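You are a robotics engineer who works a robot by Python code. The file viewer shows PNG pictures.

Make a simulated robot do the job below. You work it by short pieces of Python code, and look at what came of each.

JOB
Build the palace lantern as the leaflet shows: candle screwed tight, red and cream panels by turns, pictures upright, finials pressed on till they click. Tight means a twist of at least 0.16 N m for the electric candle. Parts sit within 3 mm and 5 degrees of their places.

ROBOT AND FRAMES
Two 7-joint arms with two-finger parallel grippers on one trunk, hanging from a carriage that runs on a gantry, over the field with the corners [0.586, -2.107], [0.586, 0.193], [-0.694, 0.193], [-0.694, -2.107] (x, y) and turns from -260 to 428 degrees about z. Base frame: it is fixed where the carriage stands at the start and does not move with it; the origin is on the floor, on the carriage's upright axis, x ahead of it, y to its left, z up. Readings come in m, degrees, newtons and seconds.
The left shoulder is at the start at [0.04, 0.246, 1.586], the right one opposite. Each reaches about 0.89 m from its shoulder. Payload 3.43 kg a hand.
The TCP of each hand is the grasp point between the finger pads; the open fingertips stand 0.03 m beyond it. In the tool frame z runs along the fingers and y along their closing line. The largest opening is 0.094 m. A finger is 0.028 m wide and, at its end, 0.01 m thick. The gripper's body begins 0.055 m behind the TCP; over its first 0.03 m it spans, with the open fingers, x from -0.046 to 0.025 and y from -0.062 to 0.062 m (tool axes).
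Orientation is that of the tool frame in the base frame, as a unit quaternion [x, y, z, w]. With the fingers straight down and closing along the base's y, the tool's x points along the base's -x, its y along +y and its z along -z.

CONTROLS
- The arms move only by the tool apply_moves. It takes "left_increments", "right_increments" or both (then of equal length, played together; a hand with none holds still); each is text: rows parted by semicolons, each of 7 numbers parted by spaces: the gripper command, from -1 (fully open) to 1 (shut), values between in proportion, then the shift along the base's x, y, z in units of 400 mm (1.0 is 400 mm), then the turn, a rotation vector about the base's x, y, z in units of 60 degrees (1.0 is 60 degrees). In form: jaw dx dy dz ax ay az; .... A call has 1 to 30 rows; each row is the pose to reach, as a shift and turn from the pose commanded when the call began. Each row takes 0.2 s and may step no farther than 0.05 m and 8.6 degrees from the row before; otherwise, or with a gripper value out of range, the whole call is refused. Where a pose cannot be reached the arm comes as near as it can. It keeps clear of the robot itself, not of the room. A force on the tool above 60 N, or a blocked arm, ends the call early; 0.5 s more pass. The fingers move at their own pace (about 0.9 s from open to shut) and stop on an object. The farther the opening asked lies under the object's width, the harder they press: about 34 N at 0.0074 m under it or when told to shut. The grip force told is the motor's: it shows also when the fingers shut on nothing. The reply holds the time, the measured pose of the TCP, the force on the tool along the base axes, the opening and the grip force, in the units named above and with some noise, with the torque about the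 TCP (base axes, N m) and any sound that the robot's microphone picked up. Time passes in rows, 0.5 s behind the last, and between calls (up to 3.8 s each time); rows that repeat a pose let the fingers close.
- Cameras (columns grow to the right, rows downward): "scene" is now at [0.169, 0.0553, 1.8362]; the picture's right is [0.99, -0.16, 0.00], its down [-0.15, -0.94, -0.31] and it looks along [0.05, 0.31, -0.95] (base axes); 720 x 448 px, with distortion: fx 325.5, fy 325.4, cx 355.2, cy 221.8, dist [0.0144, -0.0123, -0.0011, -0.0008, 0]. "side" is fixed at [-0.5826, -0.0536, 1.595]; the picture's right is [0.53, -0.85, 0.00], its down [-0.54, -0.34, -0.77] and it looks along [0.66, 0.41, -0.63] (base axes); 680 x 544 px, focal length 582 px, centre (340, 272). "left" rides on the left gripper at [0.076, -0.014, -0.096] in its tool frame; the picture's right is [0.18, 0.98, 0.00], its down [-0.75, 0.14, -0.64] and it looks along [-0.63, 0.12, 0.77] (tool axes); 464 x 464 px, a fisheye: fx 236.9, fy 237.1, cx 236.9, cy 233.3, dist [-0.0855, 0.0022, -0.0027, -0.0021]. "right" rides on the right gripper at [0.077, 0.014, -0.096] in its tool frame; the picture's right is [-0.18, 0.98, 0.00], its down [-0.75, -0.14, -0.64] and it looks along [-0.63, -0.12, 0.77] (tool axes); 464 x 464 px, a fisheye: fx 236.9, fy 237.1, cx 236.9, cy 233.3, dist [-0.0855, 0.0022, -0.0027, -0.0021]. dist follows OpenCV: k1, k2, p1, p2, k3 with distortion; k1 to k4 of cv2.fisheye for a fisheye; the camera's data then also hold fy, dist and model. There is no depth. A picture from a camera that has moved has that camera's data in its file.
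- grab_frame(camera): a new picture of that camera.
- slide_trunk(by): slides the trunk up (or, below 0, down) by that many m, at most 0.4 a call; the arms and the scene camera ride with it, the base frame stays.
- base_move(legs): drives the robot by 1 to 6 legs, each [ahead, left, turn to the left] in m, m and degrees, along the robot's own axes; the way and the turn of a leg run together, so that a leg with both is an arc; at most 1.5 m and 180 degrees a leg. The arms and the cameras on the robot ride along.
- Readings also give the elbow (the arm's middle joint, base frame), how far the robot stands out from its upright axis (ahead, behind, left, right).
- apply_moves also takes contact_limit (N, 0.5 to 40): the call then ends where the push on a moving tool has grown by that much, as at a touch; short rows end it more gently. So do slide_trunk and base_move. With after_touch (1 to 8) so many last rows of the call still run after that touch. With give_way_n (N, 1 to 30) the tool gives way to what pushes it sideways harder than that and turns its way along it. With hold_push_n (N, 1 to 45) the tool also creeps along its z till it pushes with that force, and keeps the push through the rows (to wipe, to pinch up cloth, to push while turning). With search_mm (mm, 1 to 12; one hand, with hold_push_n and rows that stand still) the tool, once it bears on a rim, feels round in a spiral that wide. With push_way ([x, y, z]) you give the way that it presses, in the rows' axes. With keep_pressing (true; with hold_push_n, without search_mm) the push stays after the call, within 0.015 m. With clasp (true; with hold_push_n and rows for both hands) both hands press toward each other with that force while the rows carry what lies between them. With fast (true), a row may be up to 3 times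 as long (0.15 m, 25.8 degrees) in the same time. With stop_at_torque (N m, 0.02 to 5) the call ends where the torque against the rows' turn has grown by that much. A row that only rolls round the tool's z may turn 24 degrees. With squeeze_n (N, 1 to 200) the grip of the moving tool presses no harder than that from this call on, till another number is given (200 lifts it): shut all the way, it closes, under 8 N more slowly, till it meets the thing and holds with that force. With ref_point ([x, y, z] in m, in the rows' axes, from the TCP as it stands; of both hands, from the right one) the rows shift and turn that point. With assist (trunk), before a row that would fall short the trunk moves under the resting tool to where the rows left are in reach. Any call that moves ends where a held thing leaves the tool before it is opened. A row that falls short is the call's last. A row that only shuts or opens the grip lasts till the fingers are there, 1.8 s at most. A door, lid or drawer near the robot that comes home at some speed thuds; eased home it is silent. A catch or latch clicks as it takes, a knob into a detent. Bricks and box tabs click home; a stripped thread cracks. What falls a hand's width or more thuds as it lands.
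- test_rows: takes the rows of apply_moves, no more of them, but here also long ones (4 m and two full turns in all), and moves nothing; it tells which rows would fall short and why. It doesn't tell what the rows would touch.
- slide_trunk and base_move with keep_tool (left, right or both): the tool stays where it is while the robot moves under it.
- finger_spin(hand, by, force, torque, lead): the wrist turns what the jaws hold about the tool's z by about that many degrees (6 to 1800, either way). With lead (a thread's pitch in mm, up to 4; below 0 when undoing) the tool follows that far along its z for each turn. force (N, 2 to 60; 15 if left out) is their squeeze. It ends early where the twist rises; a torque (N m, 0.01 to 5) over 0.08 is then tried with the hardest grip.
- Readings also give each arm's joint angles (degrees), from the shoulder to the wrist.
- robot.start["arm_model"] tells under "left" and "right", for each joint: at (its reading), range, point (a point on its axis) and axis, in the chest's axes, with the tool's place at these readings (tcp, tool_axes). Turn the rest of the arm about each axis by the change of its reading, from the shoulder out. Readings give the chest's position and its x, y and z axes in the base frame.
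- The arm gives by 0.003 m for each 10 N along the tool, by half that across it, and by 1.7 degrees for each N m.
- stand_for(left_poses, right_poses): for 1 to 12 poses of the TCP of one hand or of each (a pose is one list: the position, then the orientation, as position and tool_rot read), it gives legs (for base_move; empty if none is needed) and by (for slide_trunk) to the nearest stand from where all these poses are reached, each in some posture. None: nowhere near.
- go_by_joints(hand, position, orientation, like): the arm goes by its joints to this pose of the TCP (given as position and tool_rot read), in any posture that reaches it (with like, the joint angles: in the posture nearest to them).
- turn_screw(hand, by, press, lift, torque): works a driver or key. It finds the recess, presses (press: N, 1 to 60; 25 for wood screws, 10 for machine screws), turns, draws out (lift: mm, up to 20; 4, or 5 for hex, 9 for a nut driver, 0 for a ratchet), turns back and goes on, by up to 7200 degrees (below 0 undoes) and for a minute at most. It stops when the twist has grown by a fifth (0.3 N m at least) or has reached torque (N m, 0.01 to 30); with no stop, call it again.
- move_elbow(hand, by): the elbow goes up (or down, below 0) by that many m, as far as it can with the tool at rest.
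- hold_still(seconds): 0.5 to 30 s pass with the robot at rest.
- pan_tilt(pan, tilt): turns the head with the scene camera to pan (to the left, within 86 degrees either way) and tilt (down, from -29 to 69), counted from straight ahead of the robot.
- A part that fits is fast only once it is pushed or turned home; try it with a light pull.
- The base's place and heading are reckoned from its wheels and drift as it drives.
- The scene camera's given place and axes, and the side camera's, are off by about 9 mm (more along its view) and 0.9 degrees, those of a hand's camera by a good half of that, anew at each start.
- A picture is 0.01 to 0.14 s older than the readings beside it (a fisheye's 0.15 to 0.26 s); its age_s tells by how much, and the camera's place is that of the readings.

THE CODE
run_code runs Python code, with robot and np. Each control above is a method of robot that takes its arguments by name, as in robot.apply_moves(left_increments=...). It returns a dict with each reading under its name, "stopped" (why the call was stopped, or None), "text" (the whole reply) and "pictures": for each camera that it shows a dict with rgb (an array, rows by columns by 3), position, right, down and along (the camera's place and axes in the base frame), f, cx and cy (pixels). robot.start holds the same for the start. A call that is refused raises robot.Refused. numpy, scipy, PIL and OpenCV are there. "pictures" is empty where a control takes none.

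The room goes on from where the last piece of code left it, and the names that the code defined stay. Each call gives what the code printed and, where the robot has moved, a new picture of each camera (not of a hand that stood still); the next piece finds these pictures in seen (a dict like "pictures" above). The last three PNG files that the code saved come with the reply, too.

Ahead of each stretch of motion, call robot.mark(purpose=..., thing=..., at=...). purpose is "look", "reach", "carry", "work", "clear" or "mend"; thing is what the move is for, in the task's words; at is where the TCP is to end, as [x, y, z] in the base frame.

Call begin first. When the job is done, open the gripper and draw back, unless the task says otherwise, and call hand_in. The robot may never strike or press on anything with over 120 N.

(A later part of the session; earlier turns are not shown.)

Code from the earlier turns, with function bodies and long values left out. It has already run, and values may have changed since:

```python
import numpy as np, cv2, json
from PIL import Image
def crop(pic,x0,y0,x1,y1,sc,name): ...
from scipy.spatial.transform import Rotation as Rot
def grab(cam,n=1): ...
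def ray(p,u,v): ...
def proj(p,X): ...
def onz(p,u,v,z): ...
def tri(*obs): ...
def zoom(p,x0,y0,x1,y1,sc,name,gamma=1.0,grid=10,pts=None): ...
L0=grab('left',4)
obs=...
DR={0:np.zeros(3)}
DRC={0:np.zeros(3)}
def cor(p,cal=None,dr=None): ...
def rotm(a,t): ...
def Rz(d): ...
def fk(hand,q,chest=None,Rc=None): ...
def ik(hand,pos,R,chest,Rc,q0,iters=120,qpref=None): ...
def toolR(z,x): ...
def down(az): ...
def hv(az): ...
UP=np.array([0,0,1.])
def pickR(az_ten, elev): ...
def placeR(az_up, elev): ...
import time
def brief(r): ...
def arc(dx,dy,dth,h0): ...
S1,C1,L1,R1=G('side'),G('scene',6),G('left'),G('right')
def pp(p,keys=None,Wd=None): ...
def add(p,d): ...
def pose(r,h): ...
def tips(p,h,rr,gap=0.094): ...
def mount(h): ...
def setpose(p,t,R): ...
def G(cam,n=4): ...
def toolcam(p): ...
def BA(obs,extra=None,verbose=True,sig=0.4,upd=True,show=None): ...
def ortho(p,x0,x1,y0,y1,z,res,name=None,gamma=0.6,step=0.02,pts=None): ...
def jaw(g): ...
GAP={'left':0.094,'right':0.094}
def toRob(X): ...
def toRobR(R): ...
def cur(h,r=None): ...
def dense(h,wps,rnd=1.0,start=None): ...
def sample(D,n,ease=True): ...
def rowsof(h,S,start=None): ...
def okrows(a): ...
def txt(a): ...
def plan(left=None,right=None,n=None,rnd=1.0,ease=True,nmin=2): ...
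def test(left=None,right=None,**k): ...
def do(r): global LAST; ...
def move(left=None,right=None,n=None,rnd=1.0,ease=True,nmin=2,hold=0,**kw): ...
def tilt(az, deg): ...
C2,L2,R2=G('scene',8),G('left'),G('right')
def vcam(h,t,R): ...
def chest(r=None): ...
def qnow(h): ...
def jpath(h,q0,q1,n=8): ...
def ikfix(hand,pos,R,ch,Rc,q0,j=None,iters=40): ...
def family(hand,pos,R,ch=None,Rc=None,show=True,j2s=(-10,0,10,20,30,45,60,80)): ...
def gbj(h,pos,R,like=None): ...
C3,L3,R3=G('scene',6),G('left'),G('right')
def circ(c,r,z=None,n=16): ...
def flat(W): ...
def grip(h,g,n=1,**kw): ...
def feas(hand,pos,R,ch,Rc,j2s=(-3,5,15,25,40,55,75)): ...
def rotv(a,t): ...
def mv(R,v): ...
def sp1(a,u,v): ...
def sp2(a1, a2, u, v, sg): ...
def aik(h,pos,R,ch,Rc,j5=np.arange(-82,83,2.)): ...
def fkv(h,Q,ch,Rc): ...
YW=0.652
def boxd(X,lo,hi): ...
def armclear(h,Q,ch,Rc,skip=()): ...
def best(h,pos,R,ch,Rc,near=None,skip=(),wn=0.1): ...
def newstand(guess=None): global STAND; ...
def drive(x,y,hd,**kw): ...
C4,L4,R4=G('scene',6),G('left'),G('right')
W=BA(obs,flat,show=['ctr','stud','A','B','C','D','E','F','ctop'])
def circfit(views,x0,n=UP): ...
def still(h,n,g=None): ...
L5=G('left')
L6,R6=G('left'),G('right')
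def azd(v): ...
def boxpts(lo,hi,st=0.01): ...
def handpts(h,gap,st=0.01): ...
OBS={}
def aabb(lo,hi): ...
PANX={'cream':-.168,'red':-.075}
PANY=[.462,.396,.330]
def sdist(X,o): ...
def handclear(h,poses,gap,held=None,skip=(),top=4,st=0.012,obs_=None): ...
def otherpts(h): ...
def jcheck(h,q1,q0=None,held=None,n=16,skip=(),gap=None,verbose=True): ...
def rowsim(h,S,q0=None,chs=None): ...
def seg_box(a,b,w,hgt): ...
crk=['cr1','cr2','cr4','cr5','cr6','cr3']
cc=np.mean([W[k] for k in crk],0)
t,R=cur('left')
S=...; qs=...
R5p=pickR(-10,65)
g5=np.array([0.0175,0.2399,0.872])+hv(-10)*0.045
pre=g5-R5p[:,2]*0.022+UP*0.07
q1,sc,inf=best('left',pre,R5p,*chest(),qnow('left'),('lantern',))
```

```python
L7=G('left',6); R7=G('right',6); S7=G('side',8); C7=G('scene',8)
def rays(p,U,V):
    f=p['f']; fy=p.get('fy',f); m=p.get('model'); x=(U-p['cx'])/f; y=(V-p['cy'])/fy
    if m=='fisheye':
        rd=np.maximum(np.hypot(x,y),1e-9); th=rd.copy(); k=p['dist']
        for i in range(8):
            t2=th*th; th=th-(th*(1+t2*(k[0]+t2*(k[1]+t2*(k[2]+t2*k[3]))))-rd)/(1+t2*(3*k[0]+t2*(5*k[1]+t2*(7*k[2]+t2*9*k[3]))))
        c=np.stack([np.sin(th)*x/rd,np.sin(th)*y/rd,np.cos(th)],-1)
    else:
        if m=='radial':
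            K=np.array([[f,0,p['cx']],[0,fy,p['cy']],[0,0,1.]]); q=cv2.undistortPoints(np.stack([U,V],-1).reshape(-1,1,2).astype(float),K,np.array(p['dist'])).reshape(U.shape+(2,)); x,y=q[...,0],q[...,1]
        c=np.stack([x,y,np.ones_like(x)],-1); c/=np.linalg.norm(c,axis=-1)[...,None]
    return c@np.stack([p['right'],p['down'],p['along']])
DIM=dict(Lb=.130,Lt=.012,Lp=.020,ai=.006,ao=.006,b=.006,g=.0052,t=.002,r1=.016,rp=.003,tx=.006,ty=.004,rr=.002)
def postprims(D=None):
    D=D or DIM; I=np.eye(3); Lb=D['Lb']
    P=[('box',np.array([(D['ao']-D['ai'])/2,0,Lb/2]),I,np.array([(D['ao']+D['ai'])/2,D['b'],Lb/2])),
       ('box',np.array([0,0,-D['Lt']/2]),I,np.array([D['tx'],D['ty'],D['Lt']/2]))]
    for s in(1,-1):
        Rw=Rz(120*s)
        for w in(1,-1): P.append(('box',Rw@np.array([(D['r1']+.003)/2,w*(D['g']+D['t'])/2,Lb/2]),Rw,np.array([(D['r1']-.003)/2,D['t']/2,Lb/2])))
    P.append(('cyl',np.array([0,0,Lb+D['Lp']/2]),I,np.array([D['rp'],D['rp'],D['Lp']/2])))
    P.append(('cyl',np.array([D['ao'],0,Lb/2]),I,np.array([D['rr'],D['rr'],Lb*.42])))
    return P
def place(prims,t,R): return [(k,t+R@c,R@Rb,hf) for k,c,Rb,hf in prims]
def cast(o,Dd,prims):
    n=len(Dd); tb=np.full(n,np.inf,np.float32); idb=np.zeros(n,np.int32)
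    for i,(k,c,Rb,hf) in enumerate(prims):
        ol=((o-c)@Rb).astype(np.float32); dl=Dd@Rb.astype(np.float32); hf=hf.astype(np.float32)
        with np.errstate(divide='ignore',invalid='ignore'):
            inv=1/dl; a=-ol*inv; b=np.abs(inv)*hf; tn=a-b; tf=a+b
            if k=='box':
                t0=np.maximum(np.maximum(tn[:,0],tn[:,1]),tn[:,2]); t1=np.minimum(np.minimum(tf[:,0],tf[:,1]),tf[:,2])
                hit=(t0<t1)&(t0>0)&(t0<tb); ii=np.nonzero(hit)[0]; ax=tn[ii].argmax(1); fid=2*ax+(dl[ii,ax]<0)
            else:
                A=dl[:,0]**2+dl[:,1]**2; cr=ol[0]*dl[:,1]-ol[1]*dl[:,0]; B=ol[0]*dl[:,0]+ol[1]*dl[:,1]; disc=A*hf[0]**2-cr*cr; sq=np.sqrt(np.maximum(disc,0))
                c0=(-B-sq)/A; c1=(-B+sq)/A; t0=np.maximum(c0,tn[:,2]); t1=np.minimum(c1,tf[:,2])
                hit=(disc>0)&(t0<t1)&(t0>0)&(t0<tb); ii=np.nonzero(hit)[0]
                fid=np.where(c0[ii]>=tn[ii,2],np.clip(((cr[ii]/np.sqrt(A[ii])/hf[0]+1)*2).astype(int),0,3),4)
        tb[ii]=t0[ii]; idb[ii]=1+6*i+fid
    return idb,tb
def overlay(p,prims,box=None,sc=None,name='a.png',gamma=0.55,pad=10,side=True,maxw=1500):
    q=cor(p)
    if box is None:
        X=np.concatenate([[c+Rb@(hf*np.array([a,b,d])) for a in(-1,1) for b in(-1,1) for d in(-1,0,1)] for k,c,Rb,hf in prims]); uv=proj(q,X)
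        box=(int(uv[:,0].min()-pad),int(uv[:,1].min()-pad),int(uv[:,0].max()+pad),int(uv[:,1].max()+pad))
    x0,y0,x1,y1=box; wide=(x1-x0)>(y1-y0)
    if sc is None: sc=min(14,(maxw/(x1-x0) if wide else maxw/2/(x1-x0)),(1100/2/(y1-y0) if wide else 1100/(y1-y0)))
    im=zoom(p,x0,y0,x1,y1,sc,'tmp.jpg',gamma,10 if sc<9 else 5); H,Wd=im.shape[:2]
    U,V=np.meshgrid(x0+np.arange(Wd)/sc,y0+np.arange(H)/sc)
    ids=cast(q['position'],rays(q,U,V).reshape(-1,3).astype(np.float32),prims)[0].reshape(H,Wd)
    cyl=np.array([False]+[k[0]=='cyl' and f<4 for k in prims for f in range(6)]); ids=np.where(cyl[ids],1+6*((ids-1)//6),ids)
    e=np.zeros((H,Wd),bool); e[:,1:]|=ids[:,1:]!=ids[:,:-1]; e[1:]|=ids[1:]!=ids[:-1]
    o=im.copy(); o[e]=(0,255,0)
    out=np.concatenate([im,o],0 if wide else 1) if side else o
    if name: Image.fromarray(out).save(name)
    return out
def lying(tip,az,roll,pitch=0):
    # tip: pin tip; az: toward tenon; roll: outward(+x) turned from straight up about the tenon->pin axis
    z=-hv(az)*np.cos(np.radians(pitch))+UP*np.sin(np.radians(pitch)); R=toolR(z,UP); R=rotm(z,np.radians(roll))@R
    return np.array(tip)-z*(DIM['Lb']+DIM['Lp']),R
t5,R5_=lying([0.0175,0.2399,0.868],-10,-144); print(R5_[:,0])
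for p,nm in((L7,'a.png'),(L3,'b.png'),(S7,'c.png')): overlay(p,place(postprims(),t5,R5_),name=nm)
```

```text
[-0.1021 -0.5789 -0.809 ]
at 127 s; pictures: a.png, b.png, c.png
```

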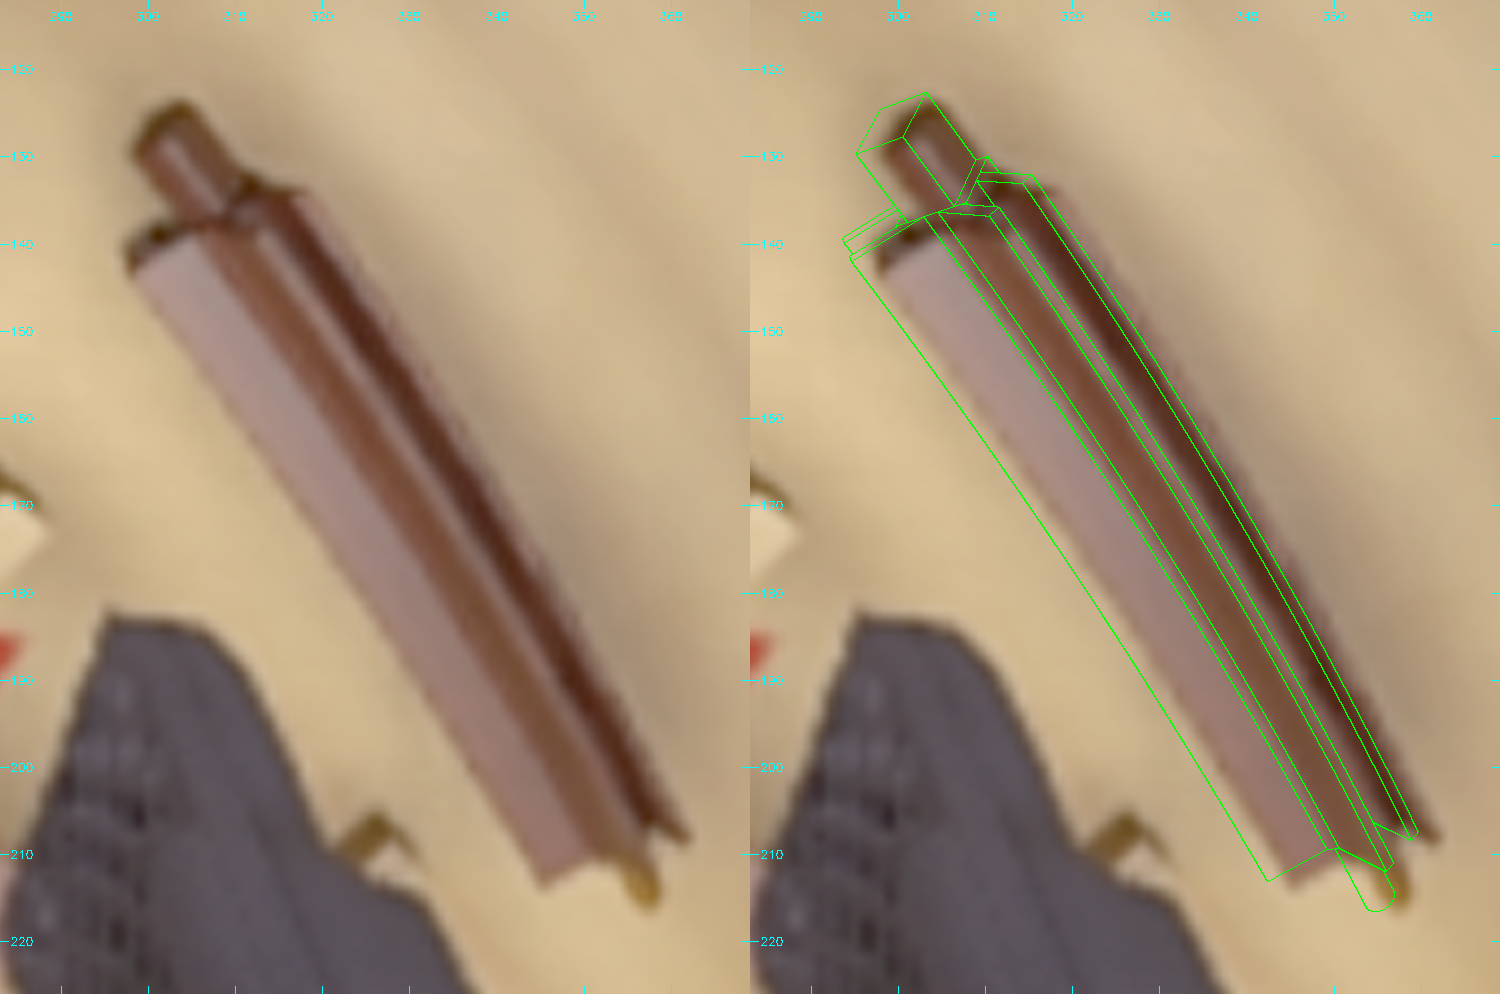

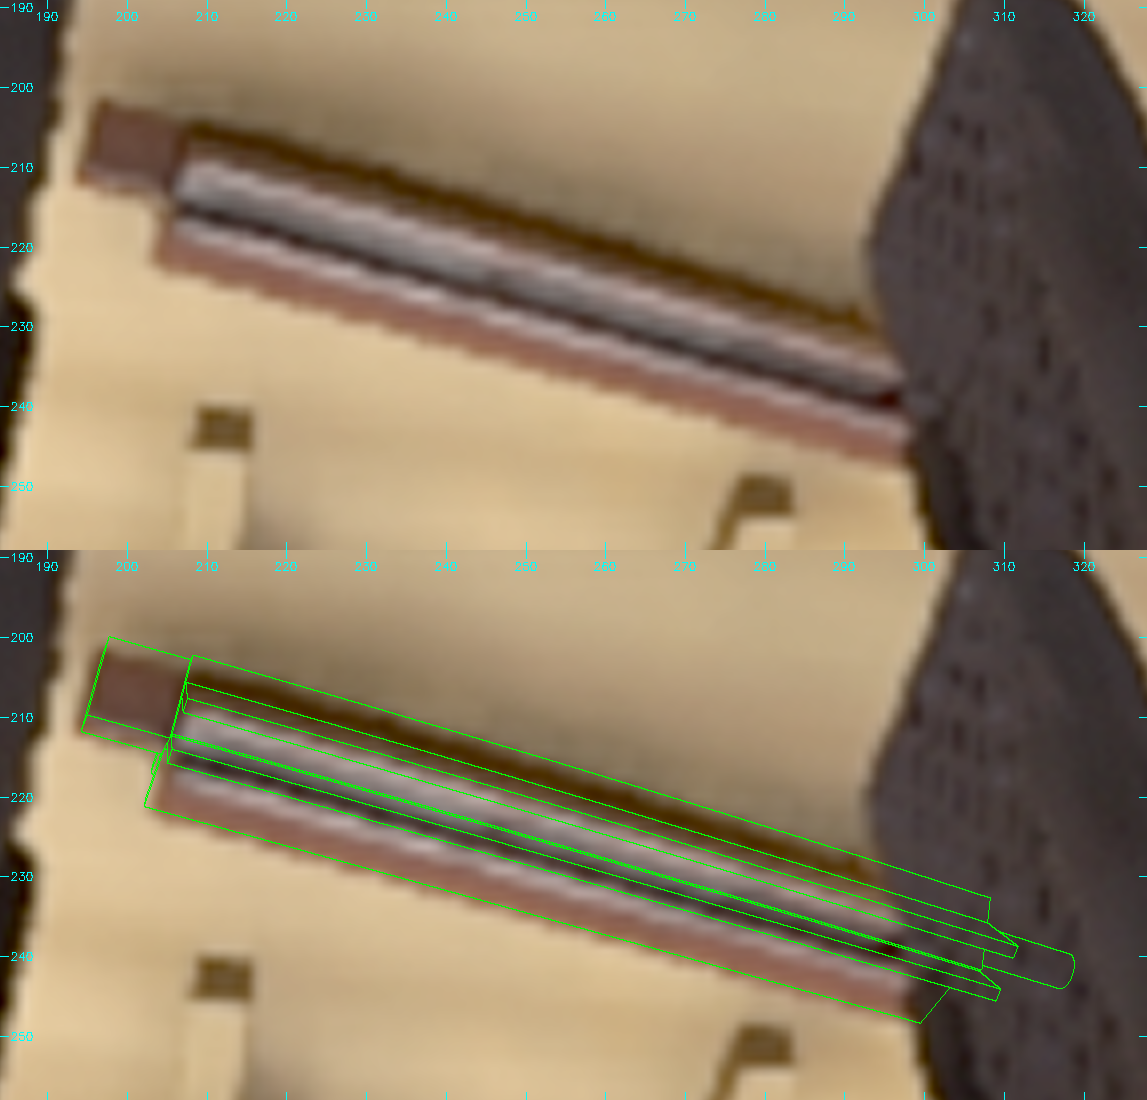

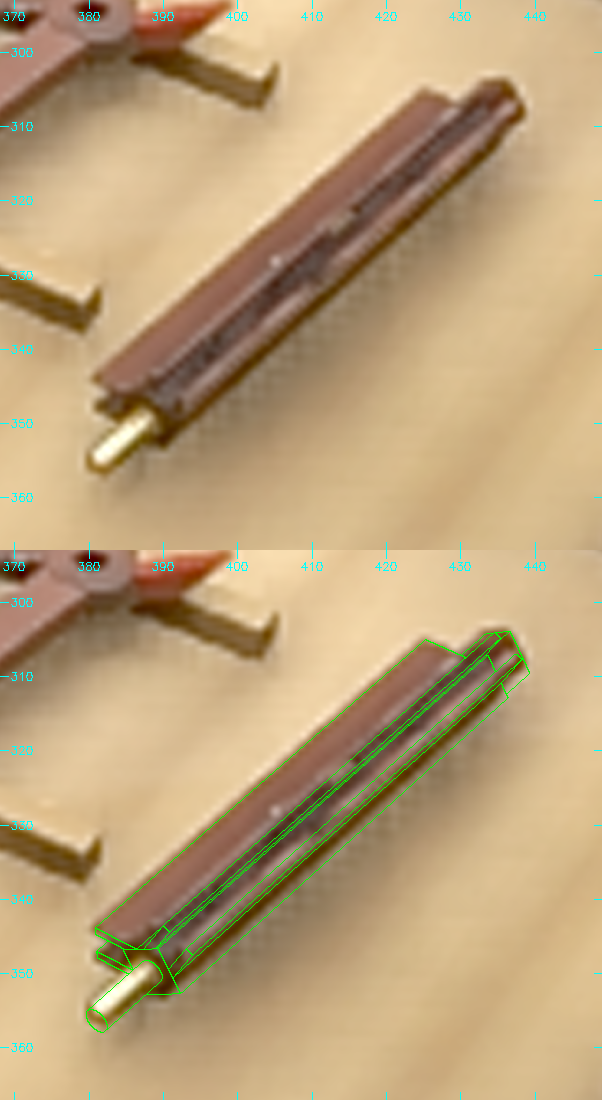

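```python
from scipy.ndimage import gaussian_filter, binary_dilation, distance_transform_edt
import scipy.sparse as sps
def handprims(h,t,R,gap):
    I=np.eye(3); P=[]
    for s in(1,-1):
        P.append(('box',np.array([0,s*(gap/2+.005),.0175]),I,np.array([.014,.005,.0125])))
        P.append(('box',np.array([0,s*(gap/2+.008),-.025]),I,np.array([.0145,.008,.031])))
    P.append(('box',np.array([-.0105,0,-.09]),I,np.array([.0355,.062,.035])))
    return place(P,t,R)
class View:
    def __init__(s,p,prims,occ=None,ss=4,pad=4,blur=None,excl=None,grow=2,w=1.0,keep=None):
        s.q=q=cor(p); s.ss=ss; s.blur=blur or {'left':0.8,'right':0.6,'side':0.55,'scene':0.75}[p['cam']]; s.w=w
        X=np.concatenate([[c+Rb@(hf*np.array([a,b,d])) for a in(-1,1) for b in(-1,1) for d in(-1,0,1)] for k,c,Rb,hf in prims]); uv=proj(q,X)
        Hh,Ww=p['rgb'].shape[:2]; m=pad+4
        x0,y0,x1,y1=max(0,int(uv[:,0].min()-m)),max(0,int(uv[:,1].min()-m)),min(Ww,int(uv[:,0].max()+m)),min(Hh,int(uv[:,1].max()+m)); s.box=(x0,y0,x1,y1)
        U,V=np.meshgrid(np.arange(x0,x1,dtype=float),np.arange(y0,y1,dtype=float)); s.shape=U.shape
        D=rays(q,U,V).reshape(-1,3).astype(np.float32); ids,tb=cast(q['position'],D,prims); sil=(ids>0).reshape(U.shape)
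        dist=distance_transform_edt(~sil); use=dist<=pad; big=dist<=pad+3
        if occ:
            io,to=cast(q['position'],D,occ); om=((io>0)&((to<tb)|(ids==0))).reshape(U.shape)
            if om.any(): use&=distance_transform_edt(~om)>grow
        if p.get('model')=='fisheye': use&=np.hypot(U-232,V-232)<226
        for e in excl or []: use&=~((U>=e[0])&(U<=e[2])&(V>=e[1])&(V<=e[3]))
        if keep is not None: use&=keep(U,V)
        s.use=use; s.bi=np.nonzero(big.ravel())[0]; o=(np.arange(ss)+.5)/ss-.5
        rs=np.random.RandomState(0); jit=(rs.rand(2,len(s.bi),ss,ss)-.5)/ss
        UU=U.ravel()[s.bi][:,None,None]+o[None,None,:]+jit[0]; VV=V.ravel()[s.bi][:,None,None]+o[None,:,None]+jit[1]
        s.D=rays(q,UU,VV).reshape(-1,3).astype(np.float32); s.pix=np.repeat(np.arange(len(s.bi)),ss*ss)
        ui=np.nonzero(use.ravel())[0]; s.Y=p['rgb'][y0:y1,x0:x1].reshape(-1,3)[ui].astype(float)/255; s.Y=s.Y**0.7
        idx=-np.ones(U.size,int); idx[s.bi]=np.arange(len(s.bi)); rr,cc=np.divmod(ui,U.shape[1]); I=[];J=[];Vv=[]
        for a in range(-2,3):
            for b in range(-2,3):
                r2=np.clip(rr+a,0,U.shape[0]-1); c2=np.clip(cc+b,0,U.shape[1]-1); j=idx[r2*U.shape[1]+c2]; ok=j>=0
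                I.append(np.nonzero(ok)[0]);J.append(j[ok]);Vv.append(np.full(ok.sum(),np.exp(-(a*a+b*b)/2/s.blur**2)))
        B=sps.csr_matrix((np.concatenate(Vv),(np.concatenate(I),np.concatenate(J))),shape=(len(ui),len(s.bi))); s.B=sps.diags(1/np.asarray(B.sum(1)).ravel())@B
        P=np.stack([U.ravel()[ui],V.ravel()[ui]],1); P=P-P.mean(0); e=np.linalg.svd(P,full_matrices=False)[2]; a=P@e[0]; a/=np.abs(a).max(); s.a=a
        sp_=np.stack([U[sil],V[sil]],1); mu=np.stack([U.ravel()[ui],V.ravel()[ui]],1).mean(0); aa=(sp_-mu)@e[0]/np.abs(P@e[0]).max(); cf=np.polyfit(aa,(sp_-mu)@e[1],2); b=P@e[1]-np.polyval(cf,a); b/=np.abs(b).max()
        kn=np.linspace(-1,1,6); hat=np.maximum(0,1-np.abs(a[:,None]-kn)/(kn[1]-kn[0])); s.bg=np.c_[hat,hat*np.tanh(3*b)[:,None]]
    def res(s,prims):
        ids,_=cast(s.q['position'],s.D,prims); nf=1+6*len(prims)
        C=np.bincount(s.pix*nf+ids,minlength=len(s.bi)*nf).reshape(-1,nf)/s.ss**2; C=s.B@C
        fg=1-C[:,:1]; F=C[:,1:]; F=F[:,F.sum(0)>0.05]
        A=np.c_[C[:,:1]*s.bg,fg,fg*s.a[:,None],F,F*s.a[:,None]]; n0=s.bg.shape[1]+2
        lam=np.r_[np.full(n0,1e-3),np.full(F.shape[1],0.3),np.full(F.shape[1],3.0)]
        x=np.linalg.solve(A.T@A+np.diag(lam),A.T@s.Y); s.fit=A@x
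        return ((s.fit-s.Y)*s.w).ravel()
def gn(fun,x0,step,iters=8,prior=None,verbose=False):
    x=np.array(x0,float); step=np.array(step,float); r=fun(x); lam=1e-3
    def cost(r,x): return np.sum(2*.05**2*(np.sqrt(1+(r/.05)**2)-1))/.02**2/6+(0 if prior is None else np.sum(((x-prior[0])/prior[1])**2))
    c=cost(r,x)
    for it in range(iters):
        J=np.stack([(fun(x+np.eye(len(x))[i]*step[i])-fun(x-np.eye(len(x))[i]*step[i]))/2 for i in range(len(x))],1)
        w=1/np.sqrt(1+(r/.05)**2)/.02**2/6; H=J.T@(J*w[:,None]); g=J.T@(w*r)
        if prior is not None: H=H+np.diag((step/prior[1])**2); g=g+(x-prior[0])*step/prior[1]**2
        dx=-np.linalg.solve(H+lam*np.diag(np.diag(H))+1e-9*np.eye(len(x)),g); bestc=None
        for k in(0.5,1,2):
            xn=x+np.clip(dx*k,-5,5)*step; rn=fun(xn); cn=cost(rn,xn)
            if bestc is None or cn<bestc[0]: bestc=(cn,xn,rn)
        if verbose: print(it,round(c,1),round(bestc[0],1))
        if bestc[0]>=c-0.3:
            if bestc[0]<c: c,x,r=bestc
            break
        c,x,r=bestc
    return x,np.sqrt(np.diag(np.linalg.inv(H+1e-9*np.eye(len(x)))))*step,c,np.sqrt(np.mean(r**2))
def perturb(t,R,x,piv=0.065):
    c=t+R[:,2]*piv; Rn=R@Rot.from_rotvec(x[3:6]).as_matrix(); return c+R@x[:3]-Rn[:,2]*piv,Rn
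def selfocc(p,gap):
    q=cor(p); m,M=mount(p['cam']); d=DR[p['stand']]; cc=DRC[p['stand']]; Z=Rz(np.degrees(d[2]))
    return handprims(p['cam'],Z@(p['tcp']-cc)+cc+np.array([d[0],d[1],0]),Z@p['Rt'],gap)
def fitpost(views,t,R,dims=(),shift=0.001,iters=8,verbose=False,sig=None):
    pr=place(postprims(),t,R); Vs=[View(p,pr,**k) for p,k in views]; nd=len(dims); nv=len(Vs) if (shift and len(Vs)>1) else 0
    def fun(x):
        D=dict(DIM); D.update({k:DIM[k]+x[6+i] for i,k in enumerate(dims)}); tt,RR=perturb(t,R,x); P0=postprims(D); out=[]
        for j,v in enumerate(Vs):
            s=np.zeros(3) if not nv else x[6+nd+2*j]*v.q['right']+x[7+nd+2*j]*v.q['down']
            out.append(v.res(place(P0,tt+s,RR)))
        return np.concatenate(out)
    st=np.r_[[.0004]*3,.006,.006,.035,[.0004]*nd,[.0004]*(2*nv)]; ps=np.r_[sig if sig is not None else [.01]*3+[.1,.1,.5],[.003]*nd,[shift or 1]*(2*nv)]
    x,sd,c,rms=gn(fun,np.zeros(len(st)),st,iters,(np.zeros(len(st)),ps),verbose)
    print('cost %.0f rms %.4f'%(c,rms),'dx',(x[:3]*1000).round(2),np.degrees(x[3:6]).round(2),'sd',(sd[:3]*1000).round(2),np.degrees(sd[3:6]).round(2),'shifts',(x[6+nd:]*1000).round(1))
    D={k:DIM[k]+x[6+i] for i,k in enumerate(dims)}
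    if nd: print({k:(round(D[k]*1000,2),round(sd[6+i]*1000,2)) for i,k in enumerate(dims)})
    return (*perturb(t,R,x),D)
t0=time.time()
V5=[(L7,dict(occ=selfocc(L7,.05),pad=5)),(L3,dict(occ=selfocc(L3,.06),grow=4)),(L2,dict(occ=selfocc(L2,.094),grow=4)),(R2,{}),(R1,{}),(S7,{}),(L0,{})]
DIM.update(b=.005,ai=.005,ao=.005,tx=.0055)
t5,R5_,D=fitpost(V5,t5,R5_,shift=.002,iters=5); print(time.time()-t0)
```

```text
cost 20947 rms 0.0399 dx [-0.31  1.84  0.48] [-0.23  0.05  2.89] sd [0.04 0.04 0.05] [0.02 0.01 0.05] shifts [ 1.2  1.  -0.2  1.4 -0.   1.1 -1.9  2.5 -0.9  2.8 -1.3 -0.4  2.1  2.1]
47.220364809036255
at 127 s; pictures: none, as the robot has not moved
```

```python
t0=time.time()
V5b=[V5[0],V5[1],V5[2],V5[3],V5[5]]
t5,R5_,D=fitpost(V5b,t5,R5_,dims=('Lb','Lt','Lp','ai','ao','b','g','t','r1','rp','tx','ty'),shift=.002,iters=7); print(time.time()-t0)
DIM.update(D)
for p,nm in((L7,'a.png'),(L3,'b.png'),(R2,'c.png')): overlay(p,place(postprims(),t5,R5_),name=nm)
print(t5,R5_)
```

```text
cost 12643 rms 0.0353 dx [-0.49 -0.68  0.4 ] [0.04 0.02 0.49] sd [0.06 0.06 0.08] [0.02 0.01 0.07] shifts [ 2.   0.5 -0.2  0.6  0.1  0.5 -1.6  1.  -1.   0. ]
{'Lb': (np.float64(129.95), np.float64(0.07)), 'Lt': (np.float64(13.4), np.float64(0.06)), 'Lp': (np.float64(18.77), np.float64(0.11)), 'ai': (np.float64(3.9), np.float64(0.04)), 'ao': (np.float64(5.92), np.float64(0.04)), 'b': (np.float64(5.9), np.float64(0.06)), 'g': (np.float64(5.71), np.float64(0.03)), 't': (np.float64(2.6), np.float64(0.03)), 'r1': (np.float64(15.58), np.float64(0.03)), 'rp': (np.float64(3.25), np.float64(0.05)), 'tx': (np.float64(5.58), np.float64(0.05)), 'ty': (np.float64(3.78), np.float64(0.05))}
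75.60642981529236
[0.1643 0.2138 0.8692] [[-0.1089 -0.1309 -0.9854]
 [-0.6251 -0.7617  0.1703]
 [-0.7729  0.6345  0.0011]]
at 127 s; pictures: a.png, b.png, c.png
```

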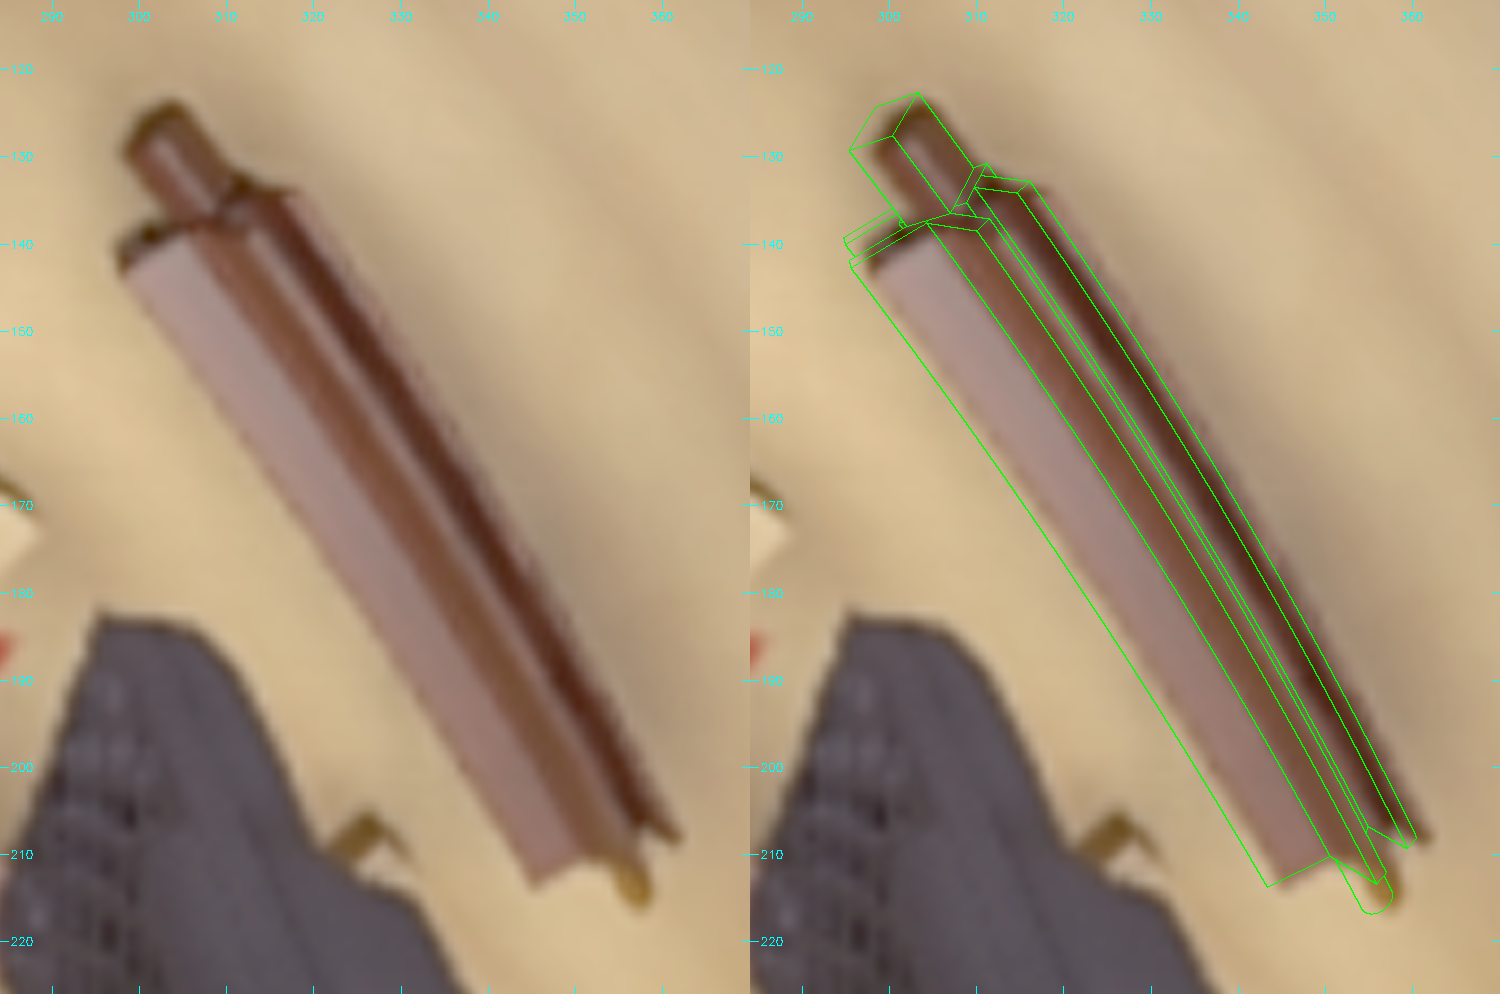

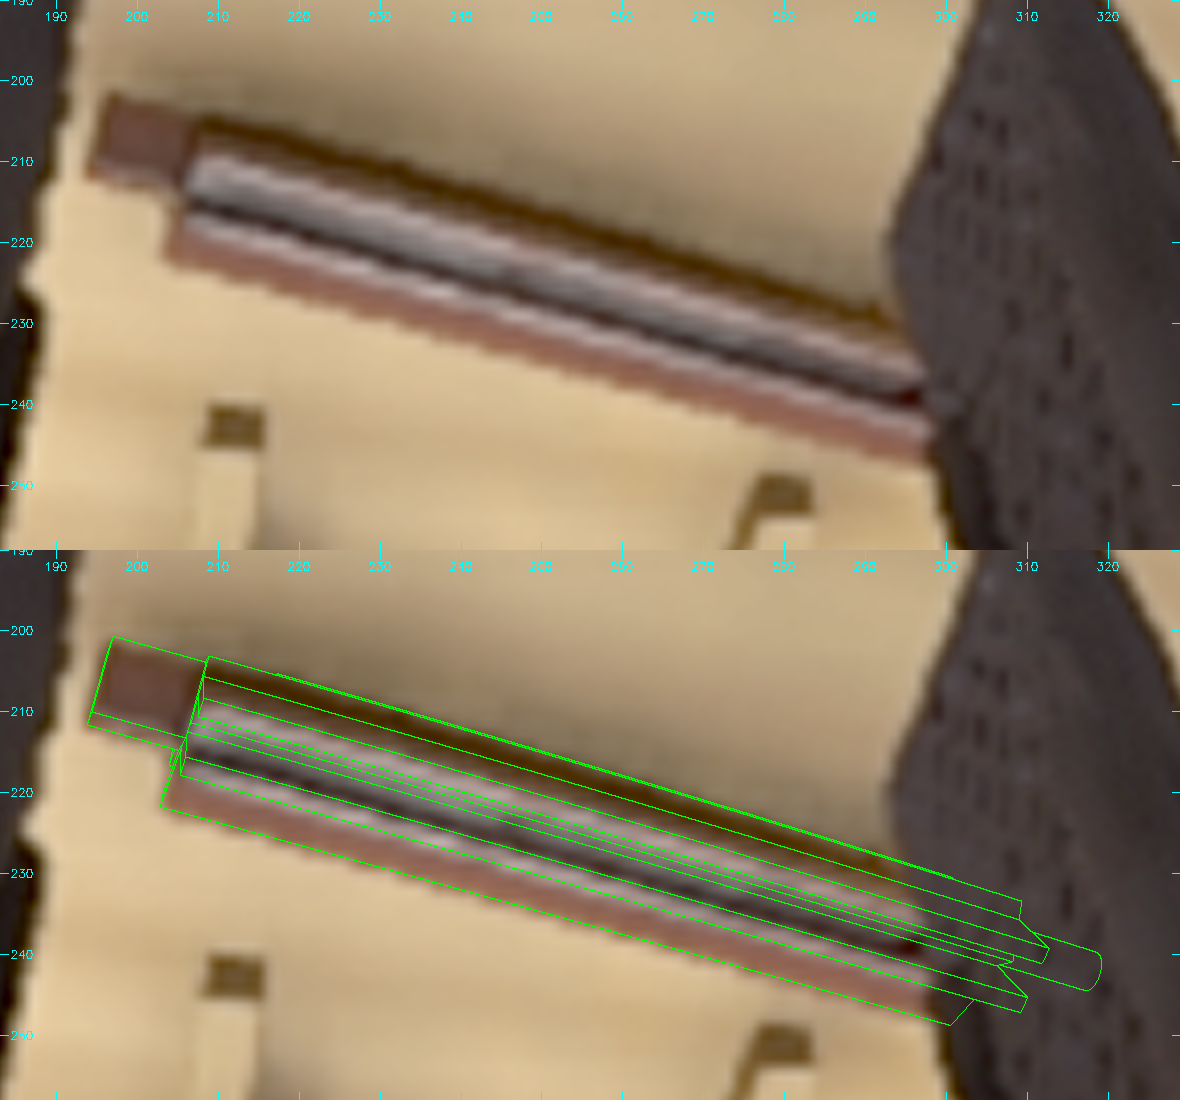

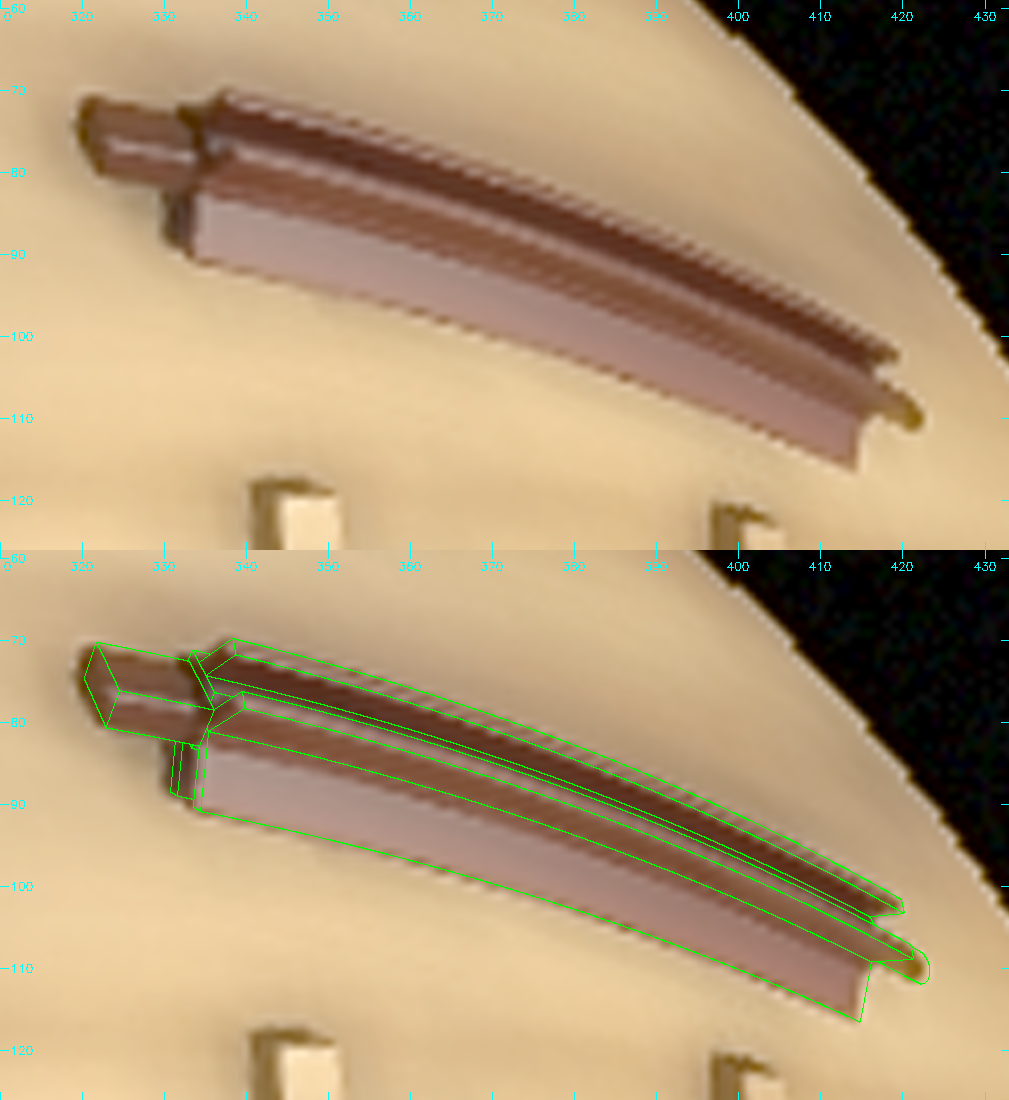

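```python
DIM.update(Lb=.130,Lt=.013,Lp=.019,ai=.004,ao=.006,b=.0059,g=.0058,t=.0024,r1=.0155,rp=.0031,tx=.0056,ty=.0038)
def sockprims(c,az,hx=.0062,hy=.0044,w=.004,dep=.014):
    R=Rz(az); P=[]
    for s in(1,-1):
        P.append(('box',np.array([s*(hx+w/2),0,-dep/2]),np.eye(3),np.array([w/2,hy+w,dep/2])))
        P.append(('box',np.array([0,s*(hy+w/2),-dep/2]),np.eye(3),np.array([hx,w/2,dep/2])))
    P.append(('box',np.array([0,0,-dep-.001]),np.eye(3),np.array([hx+w,hy+w,.001])))
    return place(P,np.array(c),R)
def locsock(p,c,az,rng=4,hx=.0062,hy=.0044):
    q=cor(p); R=Rz(az); uv0=proj(q,c)[0]; pr=sockprims(c,az,hx,hy); ss=5
    quad=proj(q,[c+R@np.array([a*(hx+.003),b*(hy+.003),0]) for a,b in((1,1),(1,-1),(-1,-1),(-1,1))])
    x0,y0=np.floor(quad.min(0)-3).astype(int); x1,y1=np.ceil(quad.max(0)+3).astype(int)
    U,V=np.meshgrid(np.arange(x0,x1,1/ss),np.arange(y0,y1,1/ss)); ids=cast(q['position'],rays(q,U,V).reshape(-1,3).astype(np.float32),pr)[0].reshape(U.shape)
    top=(ids>0)&((ids-1)%6==5)&(ids<=24); lab=np.where(top,0,ids); inner=cv2.fillConvexPoly(np.zeros(U.shape,np.uint8),np.round((proj(q,[c+R@np.array([a*(hx+.0005),b*(hy+.0005),0]) for a,b in((1,1),(1,-1),(-1,-1),(-1,1))])-[x0,y0])*ss).astype(np.int32),1)>0
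    lab=np.where(inner,lab,0); bl={'left':0.85,'right':0.65,'side':0.6,'scene':0.8}[p['cam']]
    m=cv2.fillConvexPoly(np.zeros(U.shape,np.uint8),np.round((quad-[x0,y0])*ss).astype(np.int32),1)>0
    F=np.stack([gaussian_filter((lab==k).astype(float),bl*ss)[m] for k in np.unique(lab) if k>0],1); A=np.c_[np.ones(len(F)),F.sum(1),F]
    Pm=np.linalg.solve(A.T@A+np.diag([0,0]+[len(F)*.002]*F.shape[1]),A.T); g=(p['rgb'][...,0].astype(np.float32)/255)**0.7
    Um=U[m].astype(np.float32)[None]; Vm=V[m].astype(np.float32)[None]
    def sc(d):
        y=cv2.remap(g,Um+np.float32(d[0]),Vm+np.float32(d[1]),cv2.INTER_CUBIC)[0]; x=Pm@y; r=A@x-y
        return r.var()/max(y.var(),1e-9)+(1 if (A@x)[F.sum(1)>.5*F.sum(1).max()].mean()>x[0] else 0)
    d=min([(a,b) for a in np.arange(-rng,rng+.1,.5) for b in np.arange(-rng,rng+.1,.5)],key=sc)
    d=min([(d[0]+a,d[1]+b) for a in np.arange(-.5,.51,.1) for b in np.arange(-.5,.51,.1)],key=sc)
    return uv0+d,sc(d),np.array(d)
SAZ=dict(zip('ABCDEF',[90.7,30.7,-29.3,-89.3,-149.3,150.7]))
def montage(items,name,half=14,sc=8,cols=6,gamma=0.55):
    T=[]
    for p,uv,lab in items:
        im=zoom(p,uv[0]-half,uv[1]-half,uv[0]+half+1e-6,uv[1]+half+1e-6,sc,'tmp.jpg',gamma,0,[uv]); im=cv2.resize(im,(2*half*sc,2*half*sc)); cv2.putText(im,lab,(3,14),0,0.45,(0,255,255),1); T.append(im)
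    while len(T)%cols: T.append(T[0]*0)
    Image.fromarray(np.concatenate([np.concatenate(T[i:i+cols],1) for i in range(0,len(T),cols)],0)).save(name)
sh=np.array([-.002,-.003,0]); items=[]; cand=[]
for nm,p,ks,s_ in(('L5',L5,'ABEF',sh),('L6',L6,'CDEF',sh),('L7',L7,'AEF',sh),('R7',R7,'ABCDE',sh),('L4',L4,'CDEF',0),('R4',R4,'ABCDE',0),('R3',R3,'ABCDEF',0),('R2',R2,'BCDEF',0)):
    for k in ks:
        uv,s,d=locsock(p,W[k]+s_,SAZ[k]); items.append((p,uv,'%s %s %.2f (%.1f %.1f)'%(nm,k,s,*d))); cand.append((nm,p,k,uv,s))
montage(items,'a.png')
```

```text
at 127 s; pictures: a.png
```

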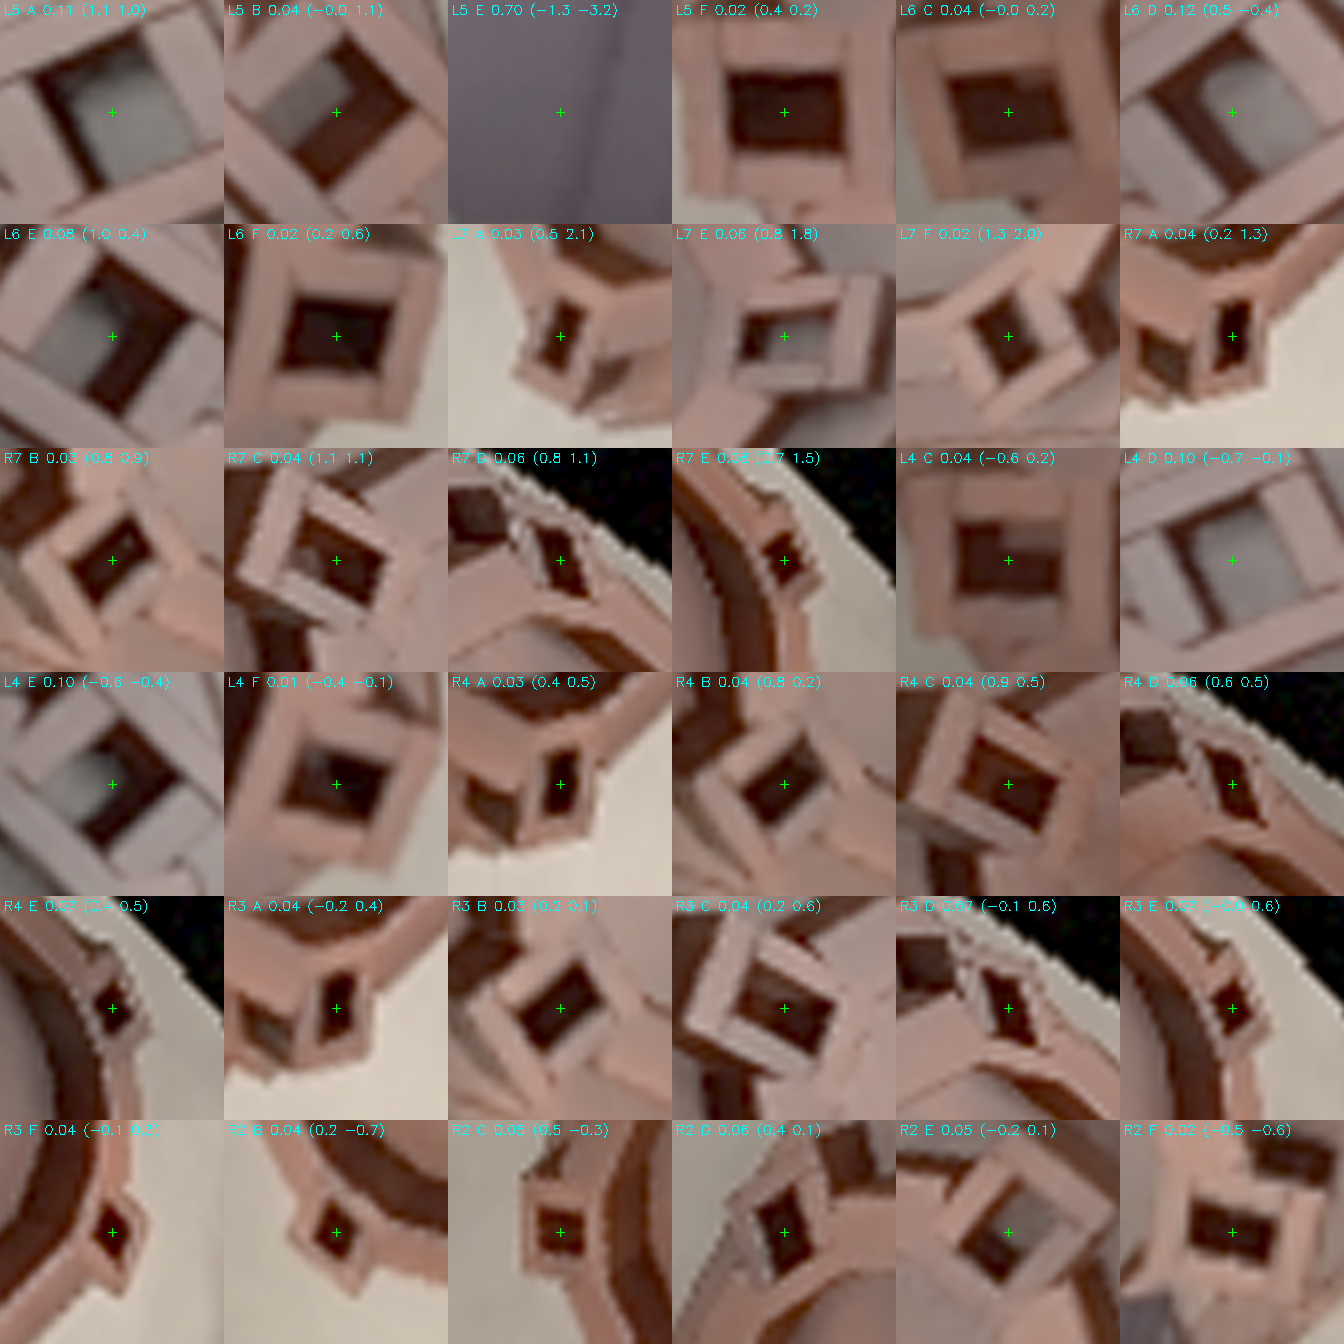

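```python
for nm,p,k,uv,s in cand:
    if s>0.3: continue
    key=k+'2' if nm in('L5','L6','L7','R7') else k
    obs[key]=[o for o in obs.get(key,[]) if o[0] is not p]+[(p,uv[0],uv[1])]
for p in (S7,C7):
    for k in 'ABCDEF':
        uv,s,d=locsock(p,W[k]+sh,SAZ[k],2); print(p['cam'],k,round(s,2),d.round(1))
        if s<0.3: obs[k+'2'].append((p,uv[0],uv[1]))
zoom(L7,230,120,440,290,6,'a.png',0.55,10,pp(L7))
```

```text
side A 0.66 [-1.3  1.9]
side B 0.09 [-0.2 -0. ]
side C 0.12 [0.1 0.1]
side D 0.24 [-0.   0.1]
side E 0.11 [-0.5 -0.3]
side F 0.72 [ 0.3 -0.5]
scene A 0.06 [0.5 0.1]
scene B 0.05 [0.2 0.1]
scene C 0.07 [0.2 0.1]
scene D 0.21 [0.3 0.2]
scene E 0.07 [ 0.3 -0.2]
scene F 0.05 [ 0.3 -0. ]
at 127 s; pictures: a.png
```

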